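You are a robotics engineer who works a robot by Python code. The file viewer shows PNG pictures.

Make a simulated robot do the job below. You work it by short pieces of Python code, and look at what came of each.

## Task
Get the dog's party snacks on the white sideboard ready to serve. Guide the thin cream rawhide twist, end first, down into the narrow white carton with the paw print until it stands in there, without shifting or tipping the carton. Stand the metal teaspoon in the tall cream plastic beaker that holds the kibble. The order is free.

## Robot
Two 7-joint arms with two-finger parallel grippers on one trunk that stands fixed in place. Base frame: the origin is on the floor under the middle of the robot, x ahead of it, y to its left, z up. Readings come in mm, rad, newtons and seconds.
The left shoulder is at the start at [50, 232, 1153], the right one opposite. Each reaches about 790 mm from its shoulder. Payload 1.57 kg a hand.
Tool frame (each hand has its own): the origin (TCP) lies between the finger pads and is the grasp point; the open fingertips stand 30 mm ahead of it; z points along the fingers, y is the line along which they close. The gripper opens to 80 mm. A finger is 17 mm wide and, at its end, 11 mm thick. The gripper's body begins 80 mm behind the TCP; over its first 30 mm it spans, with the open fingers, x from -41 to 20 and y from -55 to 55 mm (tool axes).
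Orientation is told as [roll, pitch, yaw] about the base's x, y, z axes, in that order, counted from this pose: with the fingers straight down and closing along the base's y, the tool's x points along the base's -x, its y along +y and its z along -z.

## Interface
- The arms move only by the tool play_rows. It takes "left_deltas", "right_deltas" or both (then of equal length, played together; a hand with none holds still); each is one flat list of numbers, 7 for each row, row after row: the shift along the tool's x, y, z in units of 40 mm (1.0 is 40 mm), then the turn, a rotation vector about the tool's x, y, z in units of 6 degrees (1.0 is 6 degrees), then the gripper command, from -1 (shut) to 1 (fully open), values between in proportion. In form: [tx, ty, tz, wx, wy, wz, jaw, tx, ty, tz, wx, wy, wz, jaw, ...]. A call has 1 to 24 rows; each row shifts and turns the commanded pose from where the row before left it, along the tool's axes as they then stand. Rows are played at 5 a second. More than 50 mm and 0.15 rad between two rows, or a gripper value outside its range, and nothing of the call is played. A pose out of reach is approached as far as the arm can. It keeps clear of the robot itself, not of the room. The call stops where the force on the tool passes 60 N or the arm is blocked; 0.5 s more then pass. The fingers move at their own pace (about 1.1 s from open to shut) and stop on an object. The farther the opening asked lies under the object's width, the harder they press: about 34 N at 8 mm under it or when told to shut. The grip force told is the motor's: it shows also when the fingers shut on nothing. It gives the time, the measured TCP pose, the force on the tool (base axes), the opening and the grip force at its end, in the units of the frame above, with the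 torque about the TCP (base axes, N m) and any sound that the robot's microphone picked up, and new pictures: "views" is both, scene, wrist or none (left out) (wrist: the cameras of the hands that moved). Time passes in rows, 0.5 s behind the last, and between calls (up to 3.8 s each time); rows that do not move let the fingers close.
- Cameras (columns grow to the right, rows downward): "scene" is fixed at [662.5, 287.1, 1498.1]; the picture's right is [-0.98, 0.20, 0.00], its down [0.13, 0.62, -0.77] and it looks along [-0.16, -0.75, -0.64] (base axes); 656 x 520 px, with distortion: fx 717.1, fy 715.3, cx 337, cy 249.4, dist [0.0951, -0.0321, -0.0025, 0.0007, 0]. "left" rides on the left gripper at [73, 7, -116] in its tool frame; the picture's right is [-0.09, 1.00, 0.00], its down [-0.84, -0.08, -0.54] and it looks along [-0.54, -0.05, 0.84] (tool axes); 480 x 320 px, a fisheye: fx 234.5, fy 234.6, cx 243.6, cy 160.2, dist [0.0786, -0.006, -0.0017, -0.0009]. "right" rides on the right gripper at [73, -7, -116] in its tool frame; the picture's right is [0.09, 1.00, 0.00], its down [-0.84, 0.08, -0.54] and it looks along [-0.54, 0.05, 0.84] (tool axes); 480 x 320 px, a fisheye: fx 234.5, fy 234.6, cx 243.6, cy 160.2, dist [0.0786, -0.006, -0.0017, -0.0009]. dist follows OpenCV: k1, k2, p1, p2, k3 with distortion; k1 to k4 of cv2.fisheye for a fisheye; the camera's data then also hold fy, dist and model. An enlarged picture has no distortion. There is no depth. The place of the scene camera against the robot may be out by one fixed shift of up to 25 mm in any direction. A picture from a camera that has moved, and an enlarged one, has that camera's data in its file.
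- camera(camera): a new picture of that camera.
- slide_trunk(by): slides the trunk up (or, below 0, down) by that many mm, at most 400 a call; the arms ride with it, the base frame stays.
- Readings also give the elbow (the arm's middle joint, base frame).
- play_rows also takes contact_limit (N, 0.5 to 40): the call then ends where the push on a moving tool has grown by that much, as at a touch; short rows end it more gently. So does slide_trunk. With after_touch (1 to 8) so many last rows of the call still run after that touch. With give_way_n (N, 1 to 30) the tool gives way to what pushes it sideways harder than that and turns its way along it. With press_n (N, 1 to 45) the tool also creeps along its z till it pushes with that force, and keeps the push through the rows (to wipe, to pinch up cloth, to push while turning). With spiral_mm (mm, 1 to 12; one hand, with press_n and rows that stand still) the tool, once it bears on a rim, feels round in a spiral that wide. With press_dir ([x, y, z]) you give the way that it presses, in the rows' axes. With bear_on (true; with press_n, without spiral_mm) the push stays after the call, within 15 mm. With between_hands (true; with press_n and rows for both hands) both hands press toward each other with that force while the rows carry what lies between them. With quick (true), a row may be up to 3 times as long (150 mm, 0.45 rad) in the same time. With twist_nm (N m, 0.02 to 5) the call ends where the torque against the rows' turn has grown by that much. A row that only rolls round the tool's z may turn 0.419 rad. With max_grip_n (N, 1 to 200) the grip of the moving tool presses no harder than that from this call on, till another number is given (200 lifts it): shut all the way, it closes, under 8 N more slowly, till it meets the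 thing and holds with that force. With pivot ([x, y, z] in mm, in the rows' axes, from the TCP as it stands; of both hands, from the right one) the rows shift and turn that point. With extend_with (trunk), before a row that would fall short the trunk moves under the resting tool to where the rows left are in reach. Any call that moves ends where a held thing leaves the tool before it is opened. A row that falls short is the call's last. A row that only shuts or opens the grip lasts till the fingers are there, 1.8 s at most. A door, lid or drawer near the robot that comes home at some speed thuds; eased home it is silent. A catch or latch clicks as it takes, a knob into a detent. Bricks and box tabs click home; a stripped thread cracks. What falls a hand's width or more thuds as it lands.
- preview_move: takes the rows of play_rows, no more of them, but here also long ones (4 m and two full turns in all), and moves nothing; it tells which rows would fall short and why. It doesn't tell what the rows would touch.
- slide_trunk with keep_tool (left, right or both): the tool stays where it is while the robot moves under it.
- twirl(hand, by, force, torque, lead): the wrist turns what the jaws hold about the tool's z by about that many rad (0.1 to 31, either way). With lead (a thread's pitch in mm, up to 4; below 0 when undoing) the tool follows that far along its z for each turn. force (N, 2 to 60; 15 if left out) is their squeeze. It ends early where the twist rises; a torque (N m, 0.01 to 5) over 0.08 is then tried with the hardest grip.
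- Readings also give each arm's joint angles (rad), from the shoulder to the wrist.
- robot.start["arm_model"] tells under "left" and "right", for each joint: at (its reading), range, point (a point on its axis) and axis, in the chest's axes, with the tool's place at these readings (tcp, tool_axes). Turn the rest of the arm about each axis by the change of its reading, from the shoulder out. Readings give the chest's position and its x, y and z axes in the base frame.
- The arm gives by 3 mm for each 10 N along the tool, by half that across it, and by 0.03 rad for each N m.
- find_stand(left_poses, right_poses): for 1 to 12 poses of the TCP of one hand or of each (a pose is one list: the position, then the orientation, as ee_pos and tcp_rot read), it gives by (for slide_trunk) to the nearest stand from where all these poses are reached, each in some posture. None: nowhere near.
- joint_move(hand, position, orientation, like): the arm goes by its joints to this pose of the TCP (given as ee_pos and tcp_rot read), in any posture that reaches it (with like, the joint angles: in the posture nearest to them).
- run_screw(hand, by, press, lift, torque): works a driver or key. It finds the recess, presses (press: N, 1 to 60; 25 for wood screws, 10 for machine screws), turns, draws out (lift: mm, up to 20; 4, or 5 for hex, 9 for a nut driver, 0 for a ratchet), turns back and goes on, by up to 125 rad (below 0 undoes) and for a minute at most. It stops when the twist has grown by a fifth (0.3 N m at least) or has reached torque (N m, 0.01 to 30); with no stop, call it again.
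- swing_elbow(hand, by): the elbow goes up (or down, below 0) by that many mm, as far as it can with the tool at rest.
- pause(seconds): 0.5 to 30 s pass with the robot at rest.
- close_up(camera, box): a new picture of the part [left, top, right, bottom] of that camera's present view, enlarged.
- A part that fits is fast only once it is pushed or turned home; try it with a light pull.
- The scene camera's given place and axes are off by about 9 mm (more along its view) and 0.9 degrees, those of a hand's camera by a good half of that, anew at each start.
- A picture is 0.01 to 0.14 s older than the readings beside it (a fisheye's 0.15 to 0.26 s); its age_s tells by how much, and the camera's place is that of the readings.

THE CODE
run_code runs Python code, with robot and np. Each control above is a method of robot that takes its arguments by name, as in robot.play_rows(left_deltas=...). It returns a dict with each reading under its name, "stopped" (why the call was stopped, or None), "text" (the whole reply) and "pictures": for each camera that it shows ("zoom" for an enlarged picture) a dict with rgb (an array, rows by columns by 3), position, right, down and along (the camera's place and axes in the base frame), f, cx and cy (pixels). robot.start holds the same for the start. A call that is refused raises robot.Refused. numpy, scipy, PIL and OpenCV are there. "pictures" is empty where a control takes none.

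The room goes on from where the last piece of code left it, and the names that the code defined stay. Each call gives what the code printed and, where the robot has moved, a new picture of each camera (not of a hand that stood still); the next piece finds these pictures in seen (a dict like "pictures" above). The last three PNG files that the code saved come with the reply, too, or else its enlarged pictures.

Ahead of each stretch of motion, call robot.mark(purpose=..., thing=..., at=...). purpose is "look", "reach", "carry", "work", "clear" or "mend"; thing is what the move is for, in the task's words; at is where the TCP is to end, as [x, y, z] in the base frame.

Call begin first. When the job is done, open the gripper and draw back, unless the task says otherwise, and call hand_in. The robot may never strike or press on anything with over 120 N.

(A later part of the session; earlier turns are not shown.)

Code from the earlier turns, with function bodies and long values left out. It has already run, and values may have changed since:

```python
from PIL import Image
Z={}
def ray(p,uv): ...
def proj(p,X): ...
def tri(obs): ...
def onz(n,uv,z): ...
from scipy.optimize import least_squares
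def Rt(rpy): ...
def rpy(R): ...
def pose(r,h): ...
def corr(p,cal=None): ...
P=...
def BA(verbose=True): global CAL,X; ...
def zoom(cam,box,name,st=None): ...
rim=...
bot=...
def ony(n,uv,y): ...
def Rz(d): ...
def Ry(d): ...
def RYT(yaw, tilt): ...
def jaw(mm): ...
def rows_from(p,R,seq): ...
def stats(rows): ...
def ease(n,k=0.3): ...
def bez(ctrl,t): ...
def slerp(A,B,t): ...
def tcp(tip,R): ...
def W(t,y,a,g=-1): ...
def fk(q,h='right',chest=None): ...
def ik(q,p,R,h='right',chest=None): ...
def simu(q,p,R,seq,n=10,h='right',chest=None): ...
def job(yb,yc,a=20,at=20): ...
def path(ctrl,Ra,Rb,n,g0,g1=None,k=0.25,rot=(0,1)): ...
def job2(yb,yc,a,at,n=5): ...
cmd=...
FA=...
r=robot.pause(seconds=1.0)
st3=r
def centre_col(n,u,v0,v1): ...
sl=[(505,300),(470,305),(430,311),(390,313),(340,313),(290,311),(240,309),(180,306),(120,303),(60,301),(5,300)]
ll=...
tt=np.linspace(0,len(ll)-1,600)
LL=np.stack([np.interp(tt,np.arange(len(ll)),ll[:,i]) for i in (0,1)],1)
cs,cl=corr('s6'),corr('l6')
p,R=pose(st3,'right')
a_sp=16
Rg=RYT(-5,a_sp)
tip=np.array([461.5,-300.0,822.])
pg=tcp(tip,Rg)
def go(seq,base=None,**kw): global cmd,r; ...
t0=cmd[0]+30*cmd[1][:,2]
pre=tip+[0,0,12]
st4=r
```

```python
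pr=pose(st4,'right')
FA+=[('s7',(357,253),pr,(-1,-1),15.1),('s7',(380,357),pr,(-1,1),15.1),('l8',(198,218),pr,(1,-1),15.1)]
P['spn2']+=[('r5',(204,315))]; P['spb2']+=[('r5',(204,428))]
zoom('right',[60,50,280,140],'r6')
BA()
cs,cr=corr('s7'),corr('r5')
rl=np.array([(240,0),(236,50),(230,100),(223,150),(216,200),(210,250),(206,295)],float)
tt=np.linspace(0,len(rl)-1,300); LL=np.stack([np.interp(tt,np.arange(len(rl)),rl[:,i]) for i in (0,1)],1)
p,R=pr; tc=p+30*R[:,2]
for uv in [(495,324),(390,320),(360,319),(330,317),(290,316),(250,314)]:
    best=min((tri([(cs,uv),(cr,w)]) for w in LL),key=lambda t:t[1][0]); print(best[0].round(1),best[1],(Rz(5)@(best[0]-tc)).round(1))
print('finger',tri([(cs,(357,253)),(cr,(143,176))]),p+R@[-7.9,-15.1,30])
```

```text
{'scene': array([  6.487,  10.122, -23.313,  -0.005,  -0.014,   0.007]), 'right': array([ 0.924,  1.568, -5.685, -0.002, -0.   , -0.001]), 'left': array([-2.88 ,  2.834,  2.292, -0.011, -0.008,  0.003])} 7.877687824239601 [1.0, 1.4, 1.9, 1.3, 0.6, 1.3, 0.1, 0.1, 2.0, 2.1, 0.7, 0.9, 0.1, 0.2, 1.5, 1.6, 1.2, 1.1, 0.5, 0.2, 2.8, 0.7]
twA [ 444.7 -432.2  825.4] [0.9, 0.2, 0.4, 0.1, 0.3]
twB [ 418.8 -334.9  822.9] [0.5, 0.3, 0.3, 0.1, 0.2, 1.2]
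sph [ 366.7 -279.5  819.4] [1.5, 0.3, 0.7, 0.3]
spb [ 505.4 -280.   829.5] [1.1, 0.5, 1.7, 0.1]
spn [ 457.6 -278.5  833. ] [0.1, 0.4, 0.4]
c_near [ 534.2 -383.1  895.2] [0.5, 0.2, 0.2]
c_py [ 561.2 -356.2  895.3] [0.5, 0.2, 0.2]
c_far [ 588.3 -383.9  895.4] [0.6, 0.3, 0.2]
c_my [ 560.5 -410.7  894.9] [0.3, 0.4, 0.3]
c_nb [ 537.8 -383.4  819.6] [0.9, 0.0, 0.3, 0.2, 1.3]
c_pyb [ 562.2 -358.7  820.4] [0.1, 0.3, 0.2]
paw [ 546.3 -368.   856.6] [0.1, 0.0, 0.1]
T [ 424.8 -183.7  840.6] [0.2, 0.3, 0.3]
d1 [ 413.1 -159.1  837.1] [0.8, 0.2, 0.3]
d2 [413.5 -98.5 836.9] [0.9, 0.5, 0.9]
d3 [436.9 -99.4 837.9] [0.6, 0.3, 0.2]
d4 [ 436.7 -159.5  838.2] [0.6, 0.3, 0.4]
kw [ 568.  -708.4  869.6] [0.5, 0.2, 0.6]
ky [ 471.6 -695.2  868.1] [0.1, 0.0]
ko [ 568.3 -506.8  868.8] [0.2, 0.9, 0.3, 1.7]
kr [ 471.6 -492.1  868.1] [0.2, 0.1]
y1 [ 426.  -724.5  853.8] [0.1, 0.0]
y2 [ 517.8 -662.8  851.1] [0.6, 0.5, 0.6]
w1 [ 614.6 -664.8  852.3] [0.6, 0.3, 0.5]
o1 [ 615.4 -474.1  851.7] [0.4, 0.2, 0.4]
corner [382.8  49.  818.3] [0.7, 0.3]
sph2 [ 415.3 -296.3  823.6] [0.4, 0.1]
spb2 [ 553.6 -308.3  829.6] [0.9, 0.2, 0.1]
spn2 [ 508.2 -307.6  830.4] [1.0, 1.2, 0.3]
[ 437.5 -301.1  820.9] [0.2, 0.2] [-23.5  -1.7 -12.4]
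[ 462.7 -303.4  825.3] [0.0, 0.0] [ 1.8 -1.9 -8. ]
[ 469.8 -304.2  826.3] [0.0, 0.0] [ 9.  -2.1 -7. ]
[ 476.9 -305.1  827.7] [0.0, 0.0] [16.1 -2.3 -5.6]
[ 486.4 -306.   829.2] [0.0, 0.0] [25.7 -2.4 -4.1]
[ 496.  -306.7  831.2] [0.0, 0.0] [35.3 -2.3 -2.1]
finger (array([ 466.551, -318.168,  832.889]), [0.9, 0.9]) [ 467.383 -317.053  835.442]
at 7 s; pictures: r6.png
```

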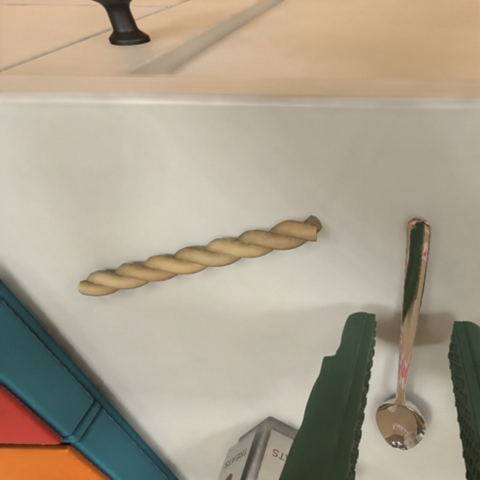

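```python
p,R=cmd[:2]
dz=[3,6,8,9,10,11,12,13,14,15,16]
seq=[(p+[0.5*min(1,(i+1)/2),-1.2*min(1,(i+1)/2),-d],R,jaw(30)) for i,d in enumerate(dz)]
seq+=[(seq[-1][0]+[0,0,1.2],R,jaw(30))]
go(seq,base=cmd,contact_limit=3,after_touch=1)
zoom('right',[190,90,300,200],'r5'); zoom('scene',[360,295,450,365],'s8')
```

```text
(12, np.float64(3.1), np.float64(0.0))
time: 9.4
right_ee_pos: [452.5, -300.9, 851.8]
right_tcp_rot: [0.006, -0.283, -0.086]
right_force: [0.7, -0.3, 0.4]
right_moment: [0.02, -0.02, -0.01]
right_grip_width: 30.2
right_gripper_force: 0.1
right_joint angles: [-0.658, 2.29, 0.463, 1.979, -1.396, 0.895, -2.22]
right_elbow: [185.7, -448.2, 1177.7]
right joints allow a turn about the tool's z of: [5.236, -0.698]
a touch in row 8; it went on from row 12
trunk travel left (down, up): [-200.0, 242.0]
chest position: [0.5, 0.4, 1031.0]
stopped None cmd [ 453.762 -300.479  848.038] [ 0.    -0.279 -0.087] tip [ 460.861 -301.44   822.994]
at 9 s; pictures: scene, right, r5.png, s8.png
```

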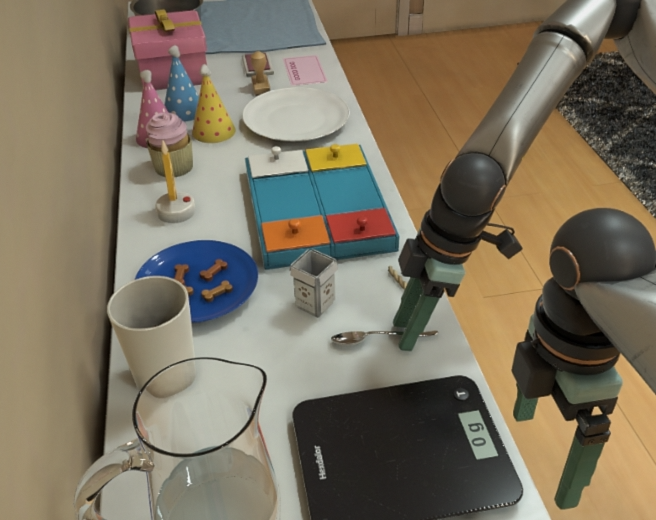

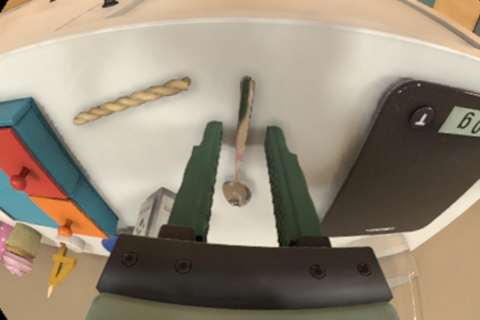

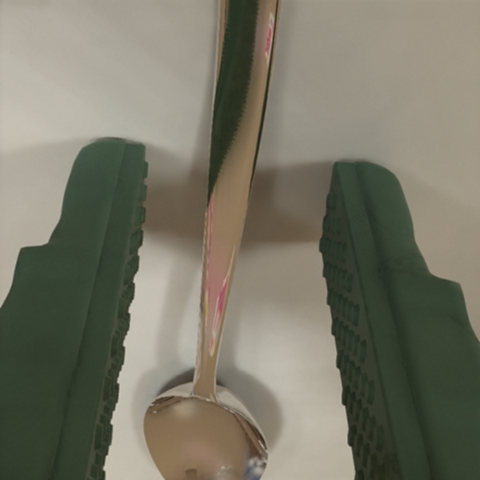

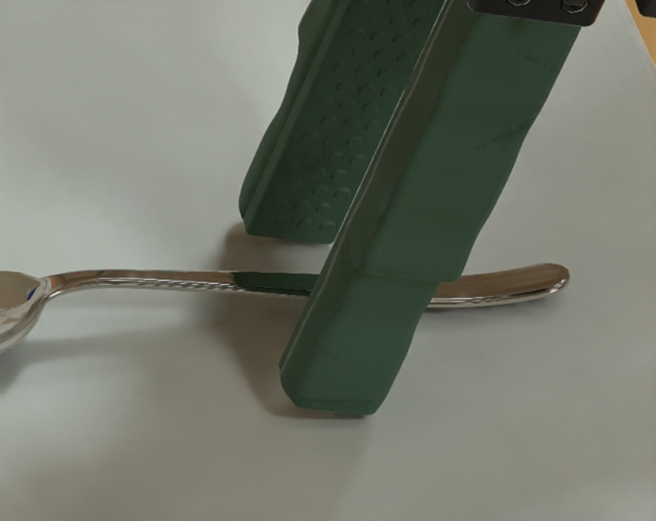

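```python
p,R=pose(r,'right')
go([(p,R,jaw(16)),(p,R,-1),(p,R,-1)])
zoom('right',[190,70,300,200],'r5'); zoom('scene',[325,280,450,375],'s8'); zoom('left',[30,105,110,200],'l8b')
```

```text
(3, np.float64(0.0), np.float64(0.0))
time: 10.6
right_ee_pos: [452.6, -300.8, 851.9]
right_tcp_rot: [0.006, -0.283, -0.086]
right_force: [-0.8, -0.7, 0.3]
right_mean force: [0.02, -0.02, -0.18]
right_moment: [0.04, 0.01, -0.02]
right_grip_width: 6.1
right_gripper_force: 34.1
right_joint angles: [-0.658, 2.29, 0.463, 1.979, -1.396, 0.895, -2.22]
right_elbow: [185.7, -448.2, 1177.7]
right joints allow a turn about the tool's z of: [5.236, -0.698]
trunk travel left (down, up): [-200.0, 242.0]
chest position: [0.5, 0.4, 1031.0]
stopped None cmd [ 452.5 -300.9  851.8] [ 0.006 -0.283 -0.086] tip [ 460.961 -301.34   823.094]
at 11 s; pictures: scene, right, r5.png, s8.png, l8b.png
```

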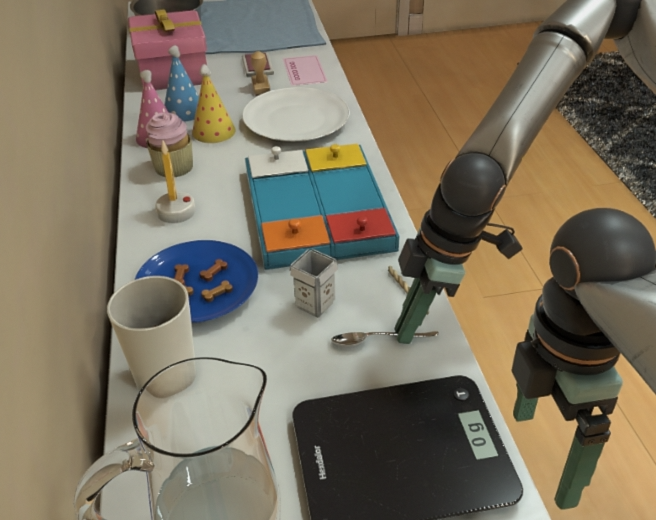

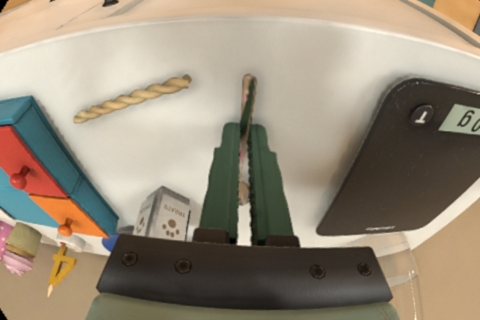

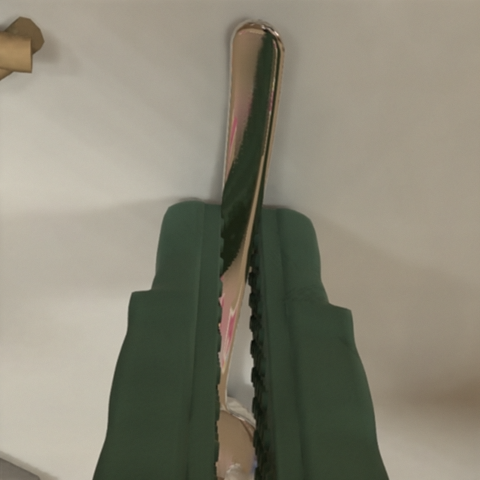

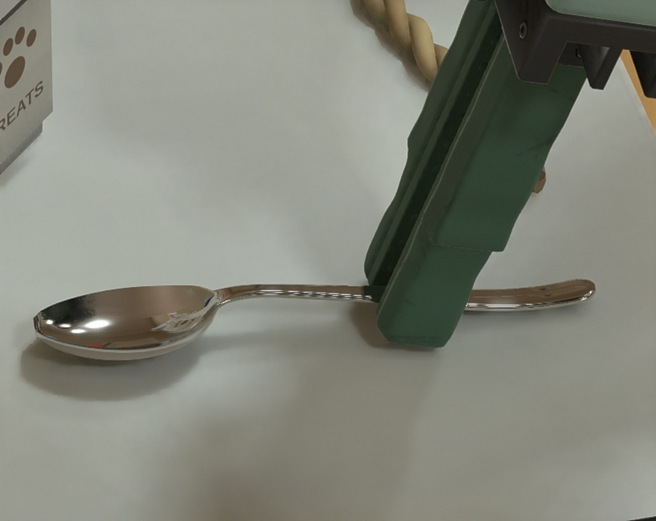

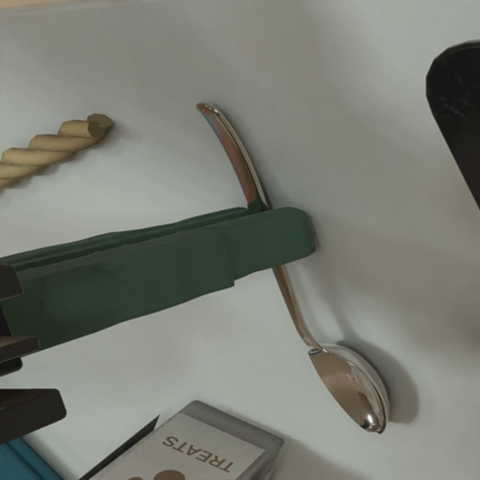

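```python
ZT=819.7
pts=np.array([onz(corr(n),uv,ZT) for n,uv in bot]); o=least_squares(lambda c:np.hypot(*(pts[:,:2]-c[:2]).T)-c[2],[760,-300,36]); print('base',o.x,o.fun)
for z in (935,945,955):
    pts=np.array([onz(corr('s2'),uv,z) for uv in rim]); o=least_squares(lambda c:np.hypot(*(pts[:,:2]-c[:2]).T)-c[2],[700,-250,40]); print(z,o.x)
robot.mark(purpose='carry',thing='metal teaspoon into the tall cream plastic beaker',at=[float(v) for v in tcp([760,-298,945],RYT(-165,-70))])
p,R=cmd[:2]
go([(p+[0,2*t,40*t],R,-1) for t in ease(4,0.45)],base=cmd)
st5=r
zoom('right',[190,70,300,200],'r5'); zoom('scene',[325,255,455,355],'s9'); zoom('left',[15,110,105,210],'l9')
```

```text
base [ 759.043 -301.059   34.45 ] [ 0.684 -1.064 -0.623 -1.216  0.865 -0.01   1.363]
935 [ 763.4   -311.643   44.634]
945 [ 761.606 -300.699   43.851]
955 [ 759.811 -289.756   43.068]
(4, np.float64(13.9), np.float64(0.0))
time: 11.8
right_ee_pos: [452.4, -299.3, 893.7]
right_tcp_rot: [0.006, -0.283, -0.086]
right_force: [-0.5, 0.2, -0.9]
right_moment: [-0.02, 0.0, 0.01]
right_grip_width: 6.1
right_gripper_force: 34.1
right_joint angles: [-0.571, 2.286, 0.501, 1.962, -1.299, 0.995, -2.281]
right_elbow: [171.8, -446.9, 1191.5]
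right joints allow a turn about the tool's z of: [5.411, -0.698]
trunk travel left (down, up): [-200.0, 242.0]
chest position: [0.5, 0.4, 1031.0]
stopped None cmd [ 452.5 -298.9  891.8] [ 0.006 -0.283 -0.086] tip [ 460.761 -299.84   864.894]
at 12 s; pictures: scene, right, r5.png, s9.png, l9.png
```

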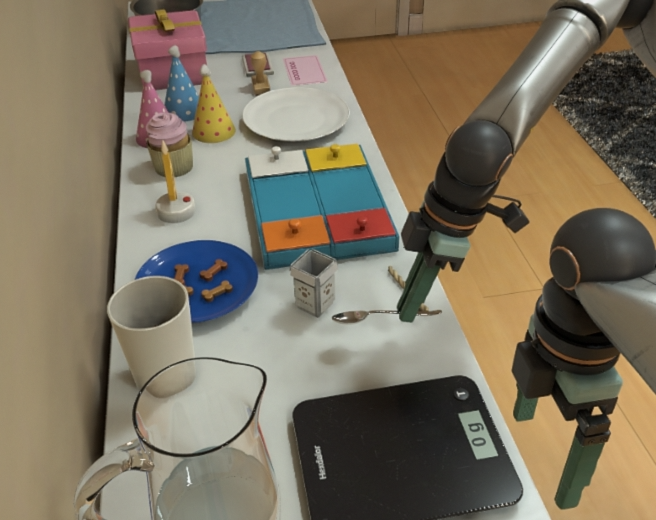

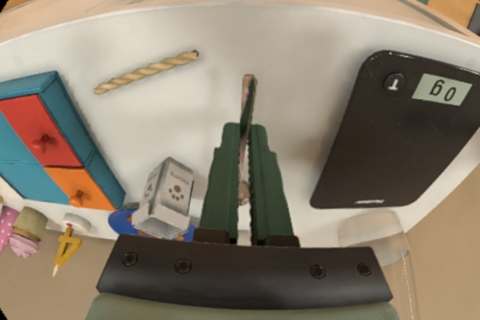

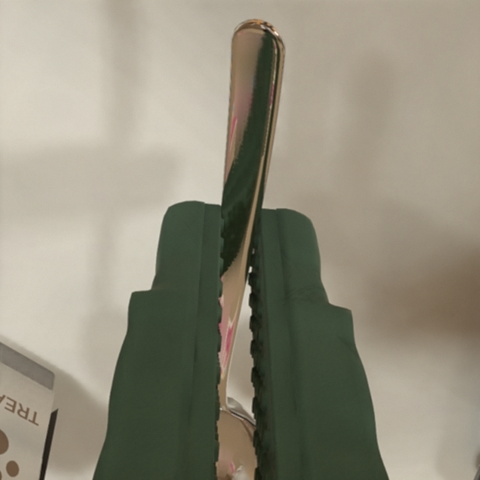

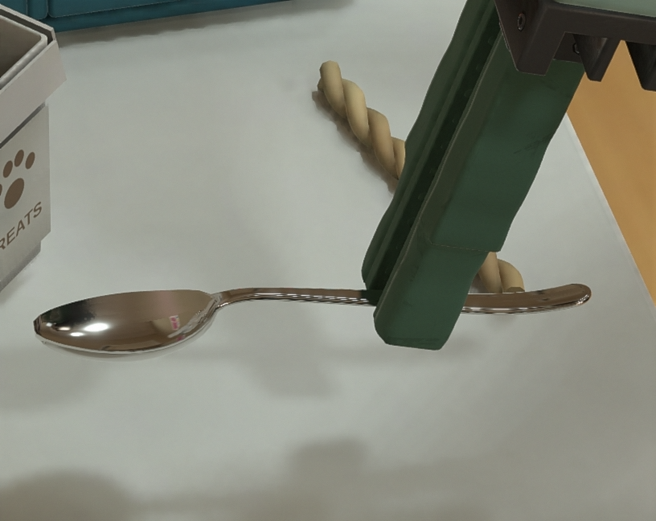

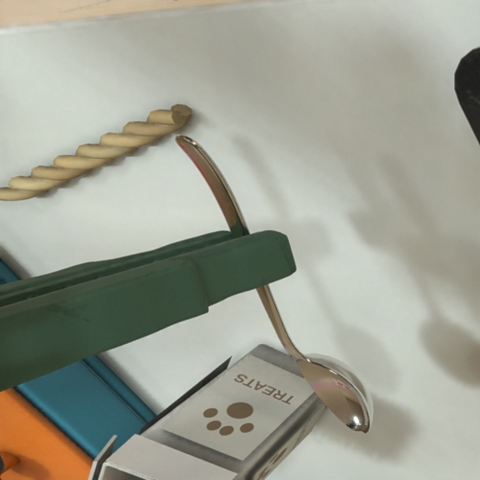

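```python
p,R=pose(st5,'right')
b_=tri([(corr('s9'),(35,327)),(corr('l9'),(362,431))]); h_=tri([(corr('s9'),(591,293)),(corr('l9'),(180,136))]); print(b_,h_)
sp_b=R.T@(b_[0]-p); sp_h=R.T@(h_[0]-p); print(sp_b,sp_h)
BK=np.array([760.5,-300.7,945.]); CT=np.array([561,-383.4,895.2])
Rb=RYT(-165,-72); print('spoon dir',Rb@(sp_b-sp_h))
pe=BK+[-3,0,25]-Rb@sp_b; te=pe+30*Rb[:,2]; print(pe,te)
t0=cmd[0]+30*cmd[1][:,2]
seq=path([t0,t0+[10,15,150],[600,-285,1075],te],cmd[1],Rb,24,-1,k=0.2)
rows=rows_from(cmd[0],cmd[1],seq); print(stats(rows))
for q,Q,g in seq: print((q+Q@sp_b).round(),(q-210*Q[:,2]).round(),(q+Q@[73,-7,-116]).round())
print(robot.preview_move(right_deltas=rows)['text'])
sq=seq[1::2]+[(pe-[0,0,60],Rb,-1),(pe-[0,0,130],Rb,-1)]
print(robot.preview_move(right_deltas=rows_from(cmd[0],cmd[1],sq))['text'])
```

```text
(array([ 553.019, -304.208,  869.755]), [1.3, 1.3]) (array([ 414.404, -293.083,  863.704]), [1.0, 1.0])
[-89.978   3.446  51.125] [45.238  2.822 18.1  ]
spoon dir [  -9.86    -3.289 -138.803]
[ 736.5   -302.759 1071.372] [ 764.059 -295.375 1062.102]
(24, np.float64(21.2), np.float64(0.141))
[ 553. -305.  871.] [ 395. -297. 1097.] [ 350. -298.  987.]
[ 554. -309.  881.] [ 397. -304. 1107.] [ 352. -297.  997.]
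[ 555. -314.  894.] [ 399. -314. 1122.] [ 355. -296. 1013.]
[ 557. -321.  909.] [ 403. -327. 1138.] [ 360. -295. 1032.]
[ 560. -328.  924.] [ 407. -341. 1153.] [ 367. -295. 1051.]
[ 564. -334.  937.] [ 411. -355. 1166.] [ 375. -295. 1069.]
[ 568. -340.  947.] [ 415. -368. 1176.] [ 385. -295. 1086.]
[ 573. -345.  957.] [ 419. -380. 1183.] [ 396. -296. 1101.]
[ 579. -349.  964.] [ 422. -390. 1188.] [ 408. -297. 1115.]
[ 585. -351.  970.] [ 426. -399. 1191.] [ 421. -298. 1127.]
[ 592. -353.  974.] [ 431. -406. 1192.] [ 435. -300. 1139.]
[ 601. -354.  978.] [ 435. -412. 1191.] [ 450. -301. 1148.]
[ 610. -353.  980.] [ 441. -415. 1189.] [ 466. -303. 1157.]
[ 620. -351.  981.] [ 446. -416. 1185.] [ 483. -305. 1164.]
[ 632. -348.  981.] [ 453. -415. 1181.] [ 501. -307. 1170.]
[ 645. -344.  981.] [ 461. -413. 1175.] [ 519. -308. 1175.]
[ 659. -339.  980.] [ 470. -408. 1169.] [ 538. -310. 1178.]
[ 675. -333.  979.] [ 480. -401. 1163.] [ 558. -312. 1180.]
[ 692. -326.  977.] [ 492. -392. 1157.] [ 579. -314. 1181.]
[ 710. -319.  975.] [ 506. -382. 1150.] [ 600. -315. 1181.]
[ 728. -312.  973.] [ 520. -372. 1144.] [ 619. -317. 1180.]
[ 743. -306.  971.] [ 532. -363. 1140.] [ 636. -318. 1178.]
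[ 754. -302.  970.] [ 541. -357. 1137.] [ 646. -318. 1177.]
[ 758. -301.  970.] [ 544. -354. 1136.] [ 650. -319. 1177.]
every row is in reach
every row is in reach
at 12 s; pictures: scene
```

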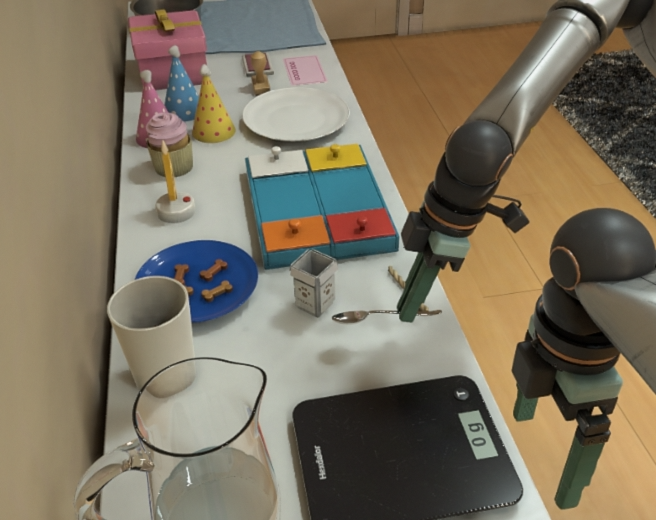

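```python
seq=path([t0,t0+[8,25,155],[600,-285,1075],te],cmd[1],Rb,24,-1,k=0.2)
go(seq,base=cmd); st6=r
zoom('right',[160,60,330,240],'r7'); zoom('scene',[40,130,260,420],'s10')
```

```text
(24, np.float64(21.2), np.float64(0.141))
time: 17.1
right_ee_pos: [737.0, -301.6, 1069.8]
right_tcp_rot: [0.01, 1.253, -2.868]
right_force: [0.4, 0.1, -0.3]
right_moment: [0.03, 0.03, 0.0]
right_grip_width: 6.1
right_gripper_force: 34.9
right_joint angles: [-0.934, 2.56, 0.623, 1.063, -0.286, 0.182, -0.581]
right_elbow: [263.6, -385.2, 1169.5]
right joints allow a turn about the tool's z of: [3.491, -2.967]
trunk travel left (down, up): [-200.0, 242.0]
chest position: [0.5, 0.4, 1030.7]
stopped None cmd [ 736.5   -302.759 1071.372] [ 0.     1.257 -2.88 ] tip [ 764.518 -294.189 1060.426]
at 17 s; pictures: scene, right, r7.png, s10.png
```

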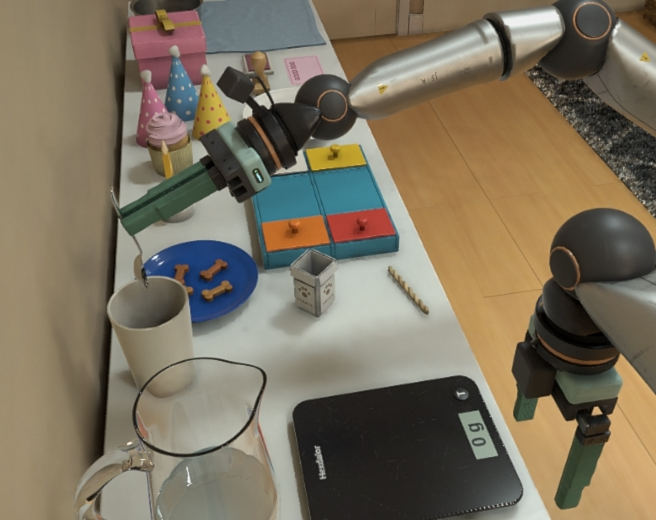

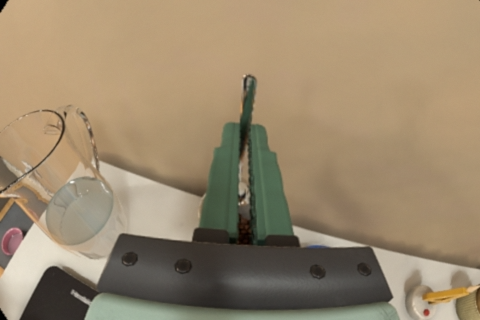

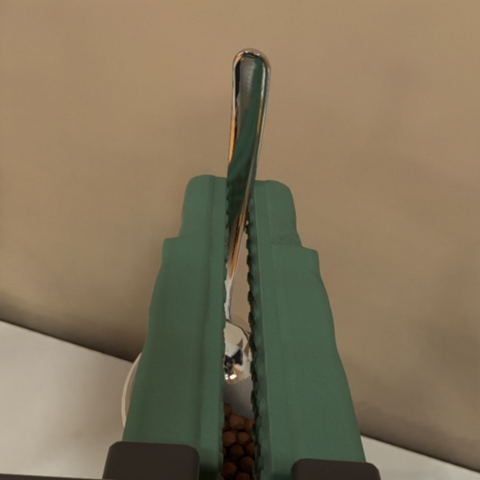

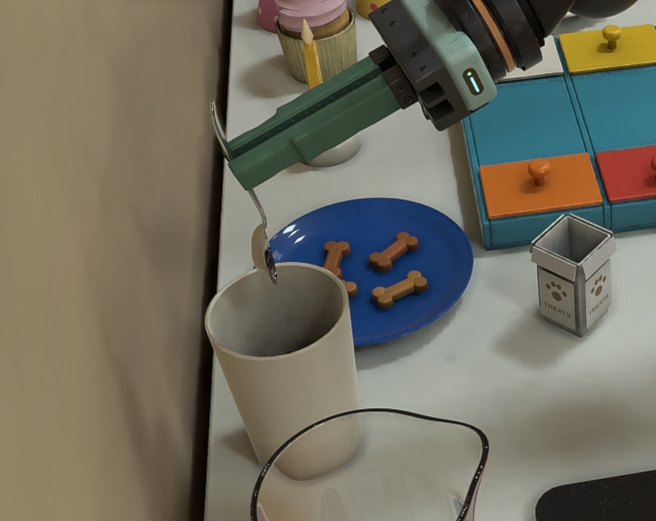

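```python
from PIL import ImageDraw
def overlay(n,pts,name):
    im=Image.fromarray(Z[n]['rgb']).copy(); d=ImageDraw.Draw(im)
    for u,v in proj(corr(n),np.array(pts,float)): d.ellipse([u-1.5,v-1.5,u+1.5,v+1.5],fill=(255,0,0))
    im.save(name)
p,R=pose(st6,'right')
th=np.linspace(0,2*np.pi,36); ring=[BK+43.8*np.array([np.cos(t),np.sin(t),0]) for t in th]
pts=ring+[p+R@sp_b,p+R@sp_h]
overlay('r7',pts,'o1.png'); overlay('s10',pts,'o2.png')
print(tri([(corr('s10'),(275,284)),(corr('r7'),(232,384))]),p+R@sp_b)
for uv in [(228,405),(238,417),(248,422)]:
    print([(z,round(float(np.linalg.norm((onz(corr('r7'),uv,z)-BK)[:2])))) for z in (840,850,860,870,880)])
zoom('right',[215,190,270,245],'r8')
```

```text
(array([ 759.885, -304.707,  962.773]), [0.0, 0.0]) [ 757.724 -299.894  968.364]
[(840, 49), (850, 44), (860, 40), (870, 35), (880, 30)]
[(840, 44), (850, 39), (860, 35), (870, 30), (880, 26)]
[(840, 44), (850, 40), (860, 36), (870, 31), (880, 27)]
at 17 s; pictures: o1.png, o2.png, r8.png
```

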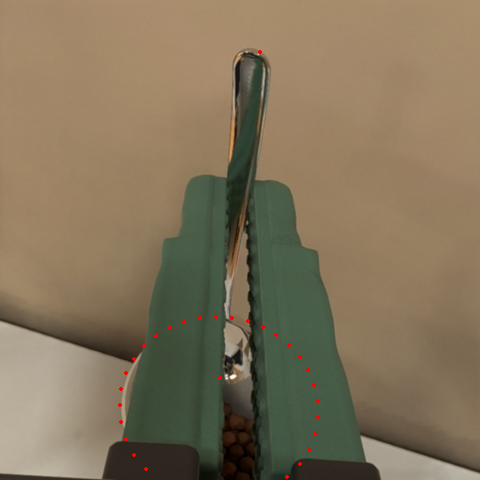

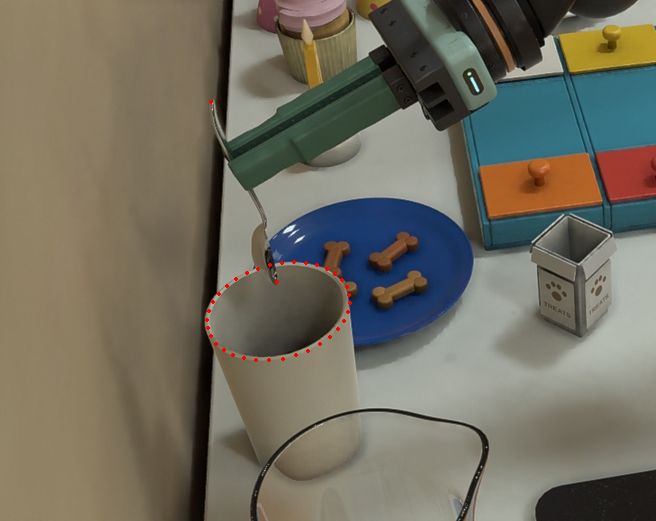

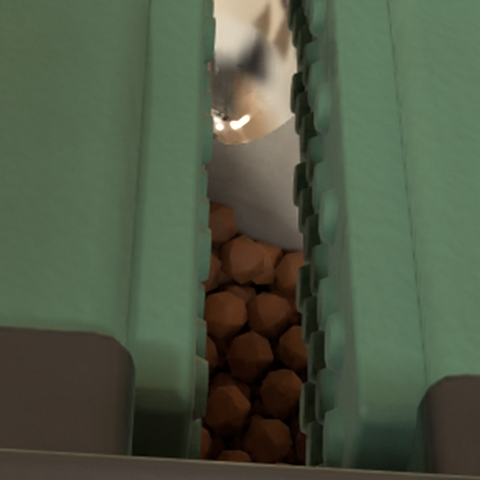

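```python
sp_b=(sp_b+R.T@(np.array([759.9,-304.7,962.8])-p))/2
Rb2=RYT(-165,-66); ax=Rb2@(sp_b-sp_h); ax/=np.linalg.norm(ax); print(ax)
b0=cmd[0]+cmd[1]@sp_b; b1=np.array([765,-299.5,880.])
seq=[]
for t in ease(7,0.35):
    Q=slerp(cmd[1],Rb2,t); seq.append((b0+(b1-b0)*t-Q@sp_b,Q,-1))
seq2=[(seq[-1][0]+ax*d,Rb2,-1) for d in np.arange(1,10)*4.2]
pe=seq2[-1][0]; print('tip',pe+30*Rb2[:,2],'spoon',pe+Rb2@sp_b)
# rim in tool frame at the end
rr=np.array([Rb2.T@(BK+rad*np.array([np.cos(t),np.sin(t),0])-pe) for t in np.linspace(0,2*np.pi,120) for rad in (41,44)])
m=(np.abs(rr[:,1])<28)&(rr[:,2]<35); print('rim x max under fingers',rr[m,0].max(), 'front',rr[(np.abs(rr[:,1])<22)&(rr[:,2]>0),2].min())
print(robot.preview_move(right_deltas=rows_from(cmd[0],cmd[1],seq+seq2))['text'])
```

```text
[-0.162 -0.067 -0.985]
tip [ 773.884 -291.753  936.395] spoon [ 758.873 -302.029  842.786]
rim x max under fingers -8.418308101973006 front 41.495012737912546
right hand would fall short: row 13 (row 13: joint 1, 2 at its end (1 is at the shoulder); short by 5.0 mm and 0.0 rad; another posture of the arm reaches the last pose; with extend_with the robot looks for a place from which the rows are in reach)
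at 17 s; pictures: scene
```

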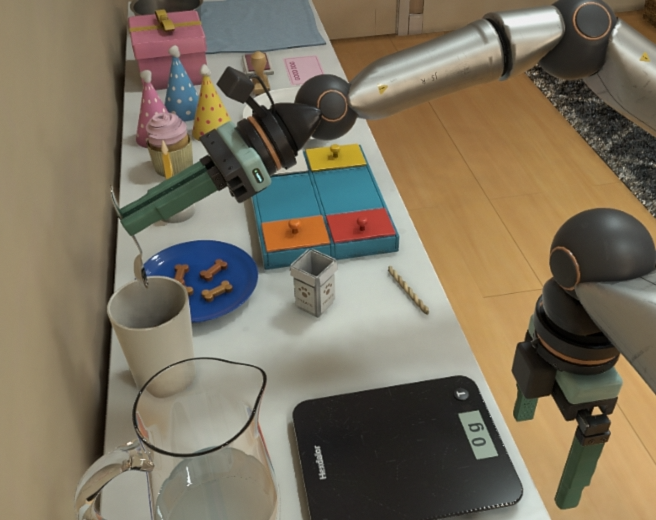

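```python
def plan_ins(yb,tb,b1,depth):
    Rb2=RYT(yb,tb); ax=Rb2@(sp_b-sp_h); ax/=np.linalg.norm(ax); b1=np.array(b1,float)
    seq=[]
    for t in ease(7,0.35):
        Q=slerp(cmd[1],Rb2,t); seq.append((b0+(b1-b0)*t-Q@sp_b,Q,-1))
    seq2=[(seq[-1][0]+ax*d,Rb2,-1) for d in np.arange(1,9)*depth/8]
    pe=seq2[-1][0]
    rr=np.array([Rb2.T@(BK+rad*np.array([np.cos(t),np.sin(t),0])-pe) for t in np.linspace(0,2*np.pi,120) for rad in (41,44)])
    m=(np.abs(rr[:,1])<25)&(rr[:,2]<35)
    print(yb,tb,b1,'tip',(pe+30*Rb2[:,2]).round(),'spoon',(pe+Rb2@sp_b).round(),'rim',rr[m,0].max().round(1),robot.preview_move(right_deltas=rows_from(cmd[0],cmd[1],seq+seq2))['text'][:130])
    return seq,seq2
for yb in (-160,-165,-170):
    for tb in (-66,-69,-72):
        for bx in (758,764):
            plan_ins(yb,tb,[bx,-300,880],32)
```

```text
-160 -66 [ 758. -300.  880.] tip [ 767. -291.  942.] spoon [ 753. -303.  848.] rim -12.2 every row is in reach
-160 -66 [ 764. -300.  880.] tip [ 773. -291.  942.] spoon [ 759. -303.  848.] rim -15.2 right hand would fall short: row 7, 15 (row 7: joint 1, 2 at its end (1 is at the shoulder); short by 5.0 mm and 0.0 rad; another 
-160 -69 [ 758. -300.  880.] tip [ 764. -292.  943.] spoon [ 755. -302.  848.] rim -9.7 every row is in reach
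-160 -69 [ 764. -300.  880.] tip [ 770. -292.  943.] spoon [ 761. -302.  848.] rim -12.3 every row is in reach
-160 -72 [ 758. -300.  880.] tip [ 761. -293.  943.] spoon [ 756. -301.  848.] rim -7.3 every row is in reach
-160 -72 [ 764. -300.  880.] tip [ 767. -293.  943.] spoon [ 762. -301.  848.] rim -9.6 every row is in reach
-165 -66 [ 758. -300.  880.] tip [ 768. -292.  942.] spoon [ 753. -302.  848.] rim -11.9 every row is in reach
-165 -66 [ 764. -300.  880.] tip [ 774. -292.  942.] spoon [ 759. -302.  848.] rim -14.9 right hand would fall short: row 15 (row 15: joint 1, 2 at its end (1 is at the shoulder); short by 5.0 mm and 0.0 rad; another po
-165 -69 [ 758. -300.  880.] tip [ 765. -293.  943.] spoon [ 754. -302.  848.] rim -9.5 every row is in reach
-165 -69 [ 764. -300.  880.] tip [ 771. -293.  943.] spoon [ 760. -302.  848.] rim -12.1 every row is in reach
-165 -72 [ 758. -300.  880.] tip [ 761. -294.  943.] spoon [ 756. -301.  848.] rim -7.1 every row is in reach
-165 -72 [ 764. -300.  880.] tip [ 767. -294.  943.] spoon [ 762. -301.  848.] rim -9.4 every row is in reach
-170 -66 [ 758. -300.  880.] tip [ 768. -293.  942.] spoon [ 753. -302.  848.] rim -12.3 every row is in reach
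-170 -66 [ 764. -300.  880.] tip [ 774. -293.  942.] spoon [ 759. -302.  848.] rim -14.7 right hand would fall short: row 15 (row 15: joint 1, 2 at its end (1 is at the shoulder); short by 5.0 mm and 0.0 rad; another po
-170 -69 [ 758. -300.  880.] tip [ 765. -293.  943.] spoon [ 754. -301.  848.] rim -9.8 every row is in reach
-170 -69 [ 764. -300.  880.] tip [ 771. -293.  943.] spoon [ 760. -301.  848.] rim -11.9 every row is in reach
-170 -72 [ 758. -300.  880.] tip [ 762. -294.  943.] spoon [ 756. -301.  848.] rim -7.4 every row is in reach
-170 -72 [ 764. -300.  880.] tip [ 768. -294.  943.] spoon [ 762. -301.  848.] rim -9.2 right hand would fall short: row 15 (row 15: joint 1, 5 at its end (1 is at the shoulder); short by 6.0 mm and 0.0 rad; another po
at 17 s; pictures: scene
```

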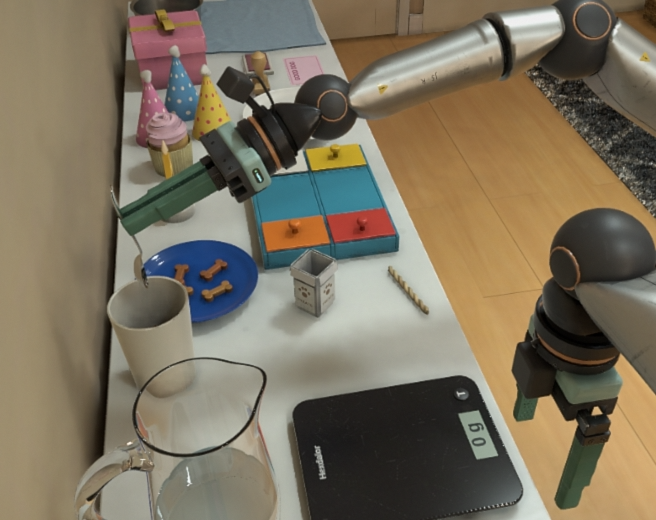

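```python
seq,seq2=plan_ins(-165,-66,[760.5,-300.5,880],32)
go(seq,base=cmd); st7=r
zoom('right',[160,60,330,240],'r7'); zoom('scene',[80,210,230,370],'s10')
```

```text
-165 -66 [ 760.5 -300.5  880. ] tip [ 770. -292.  942.] spoon [ 755. -303.  848.] rim -13.5 every row is in reach
(7, np.float64(16.5), np.float64(0.02))
time: 18.9
right_ee_pos: [752.1, -297.9, 984.6]
right_tcp_rot: [0.002, 1.149, -2.877]
right_force: [0.5, -0.4, -0.3]
right_moment: [-0.01, 0.02, -0.01]
right_grip_width: 6.1
right_gripper_force: 34.1
right_joint angles: [-1.155, 2.557, 0.791, 0.974, -0.651, 0.22, -0.346]
right_elbow: [288.7, -384.3, 1123.2]
right joints allow a turn about the tool's z of: [3.316, -2.793]
trunk travel left (down, up): [-200.0, 242.0]
chest position: [0.5, 0.4, 1031.1]
stopped None cmd [ 749.039 -297.317  985.812] [ 0.     1.152 -2.88 ] tip [ 778.534 -290.8    972.318]
at 19 s; pictures: scene, right, r7.png, s10.png
```

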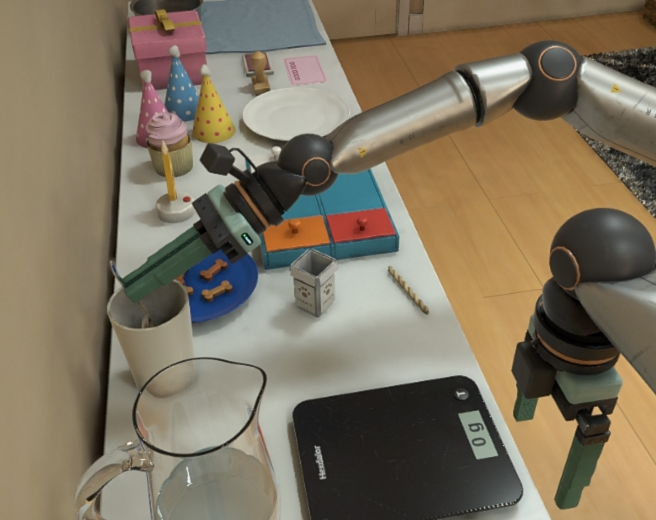

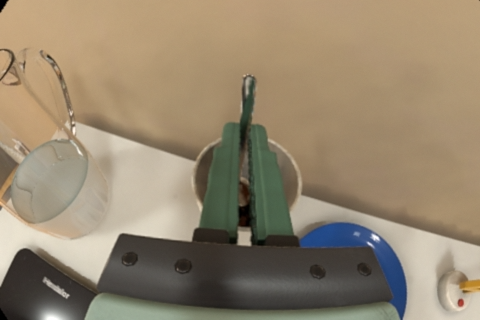

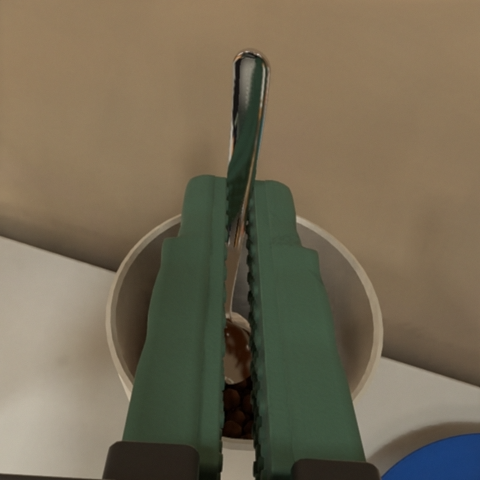

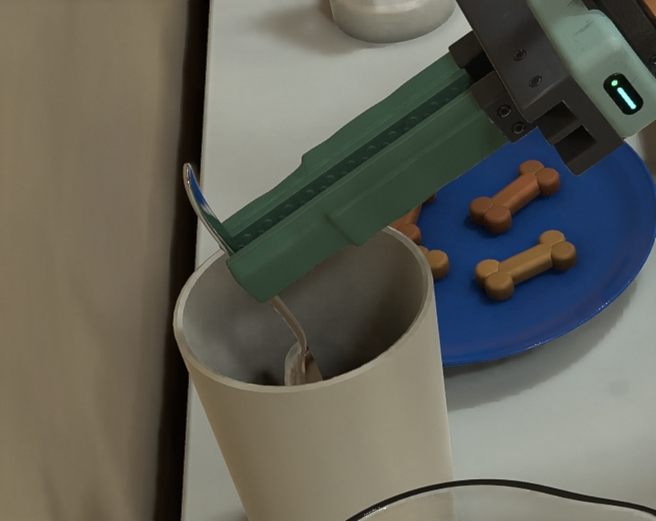

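```python
obs=[('s2',uv) for uv in rim]+[('r7',uv) for uv in [(106,322),(112,285),(135,246),(172,218),(112,360),(125,392),(310,222),(350,253),(375,292),(383,332),(375,372),(358,400)]]
def f(c):
    return [np.linalg.norm((onz(corr(n),uv,c[2]))[:2]-c[:2])-c[3] for n,uv in obs]
o=least_squares(f,[760,-300,945,44]); print(o.x,np.abs(o.fun).max())
if o.x[2]<948:
    go(seq2,base=cmd,contact_limit=4); st8=r
    zoom('right',[160,60,330,240],'r9'); zoom('scene',[80,230,230,410],'s11')
```

```text
[ 762.029 -303.538  942.414   44.105] 1.0562366837058335
(8, np.float64(4.0), np.float64(0.0))
time: 21.0
right_ee_pos: [744.2, -299.5, 954.7]
right_tcp_rot: [0.0, 1.149, -2.879]
right_force: [0.3, 0.1, 1.0]
right_moment: [-0.01, -0.01, 0.04]
right_grip_width: 6.1
right_gripper_force: 34.3
right_joint angles: [-1.164, 2.546, 0.717, 1.038, -0.443, 0.129, -0.525]
right_elbow: [288.0, -385.5, 1115.9]
right joints allow a turn about the tool's z of: [3.665, -2.443]
trunk travel left (down, up): [-200.0, 242.0]
chest position: [-0.4, -0.1, 1030.8]
stopped None cmd [ 743.852 -299.458  954.308] [ 0.     1.152 -2.88 ] tip [ 770.632 -292.395  942.418]
at 21 s; pictures: scene, right, r9.png, s11.png
```

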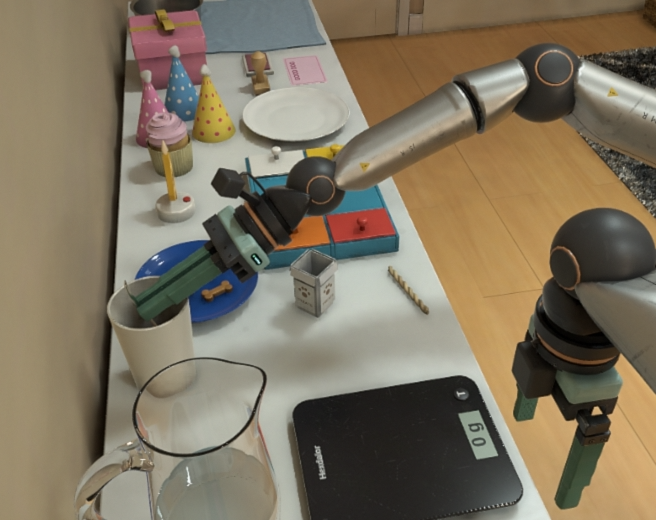

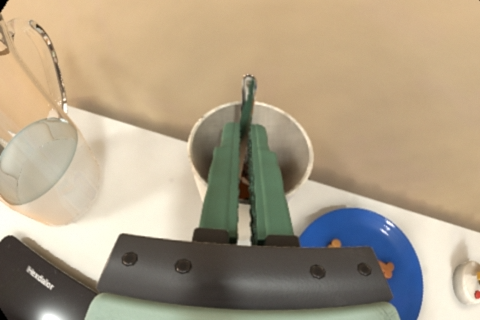

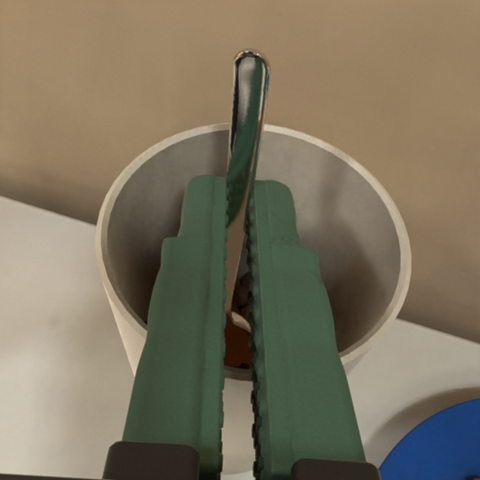

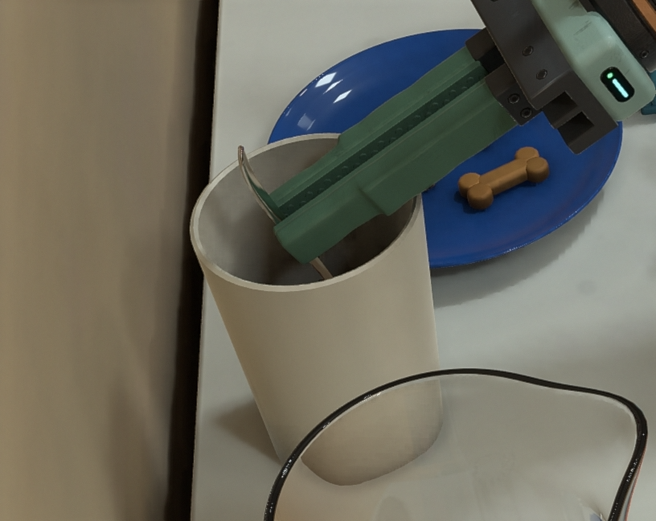

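```python
p,R=cmd[:2]; pe=p-45*R[:,2]+[0,0,12]
robot.mark(purpose='clear',thing='metal teaspoon',at=[float(v) for v in pe])
seq=[(p,R,jaw(20)),(p,R,jaw(20))]+[(p+(pe-p)*t,R,jaw(20+10*t)) for t in ease(4,0.45)]
go(seq,base=cmd); st9=r
zoom('right',[160,40,330,220],'r10'); zoom('scene',[80,230,230,410],'s12'); zoom('scene',[260,220,500,400],'s13')
```

```text
(6, np.float64(17.8), np.float64(0.0))
time: 23.4
right_ee_pos: [706.8, -311.2, 985.7]
right_tcp_rot: [0.002, 1.149, -2.877]
right_force: [-0.3, -0.4, 0.9]
right_moment: [-0.03, -0.01, 0.01]
right_grip_width: 28.7
right_gripper_force: 0.1
right_joint angles: [-0.939, 2.477, 0.545, 1.274, -0.44, 0.077, -0.466]
right_elbow: [250.9, -404.3, 1156.4]
right joints allow a turn about the tool's z of: [4.712, -3.316]
trunk travel left (down, up): [-200.0, 242.0]
chest position: [-0.5, -0.2, 1030.8]
stopped None cmd [ 704.143 -310.098  984.611] [ 0.     1.152 -2.88 ] tip [ 733.234 -304.1    973.418]
at 24 s; pictures: scene, right, r10.png, s12.png, s13.png
```

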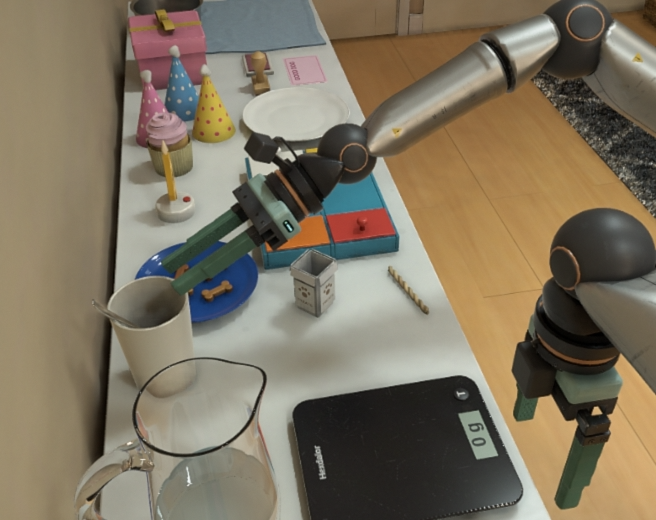

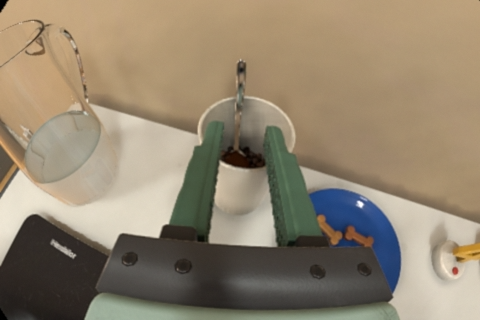

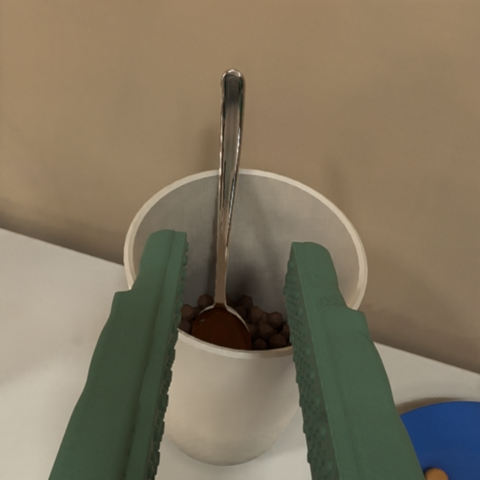

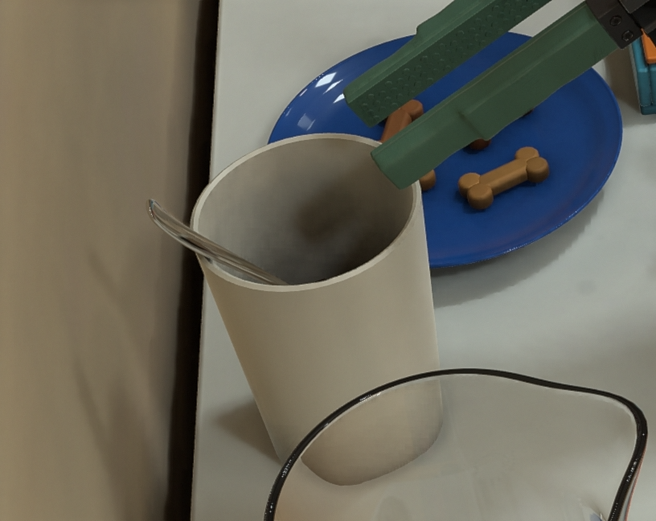

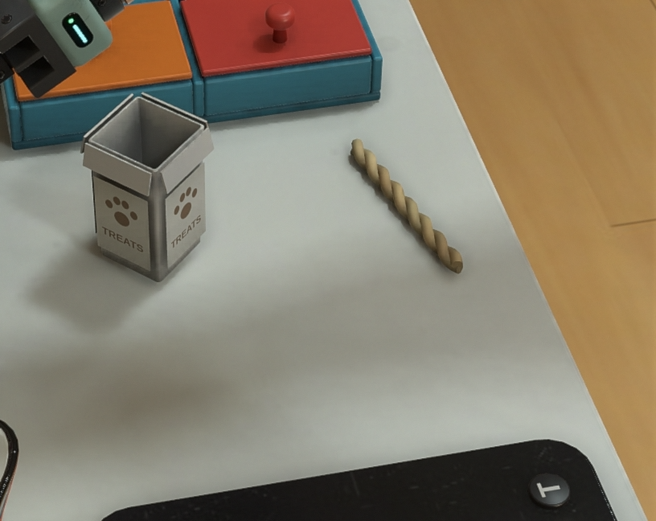

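```python
BK=o.x[:3].copy()
h=tri([(corr('r10'),(233,69)),(corr('s12'),(151,199))]); print(h)
print('rim contact',onz(corr('r10'),(228,178),BK[2]),onz(corr('s12'),(214,256),BK[2]))
oo,d=ray(corr('r10'),(220,305)); v=h[0]-oo; b=v@d; disc=b*b-(v@v-93**2); print(disc)
for sg in (1,-1):
    n_=oo+d*(b+sg*np.sqrt(max(disc,0))); u=(n_-h[0])/93; print(n_,np.degrees(np.arccos(-u[2])),h[0]+u*139)
zoom('right',[210,115,275,180],'r11')
```

```text
(array([ 811.296, -279.699,  980.269]), [0.1, 0.1])
rim contact [ 796.87  -285.318  942.414] [ 796.794 -285.033  942.414]
1316.7315553070075
[ 764.504 -295.254  901.417] 32.01945373315794 [ 741.36  -302.948  862.415]
[ 723.831 -304.59   960.793] 77.91145825221724 [ 680.568 -316.901  951.159]
at 24 s; pictures: r11.png
```

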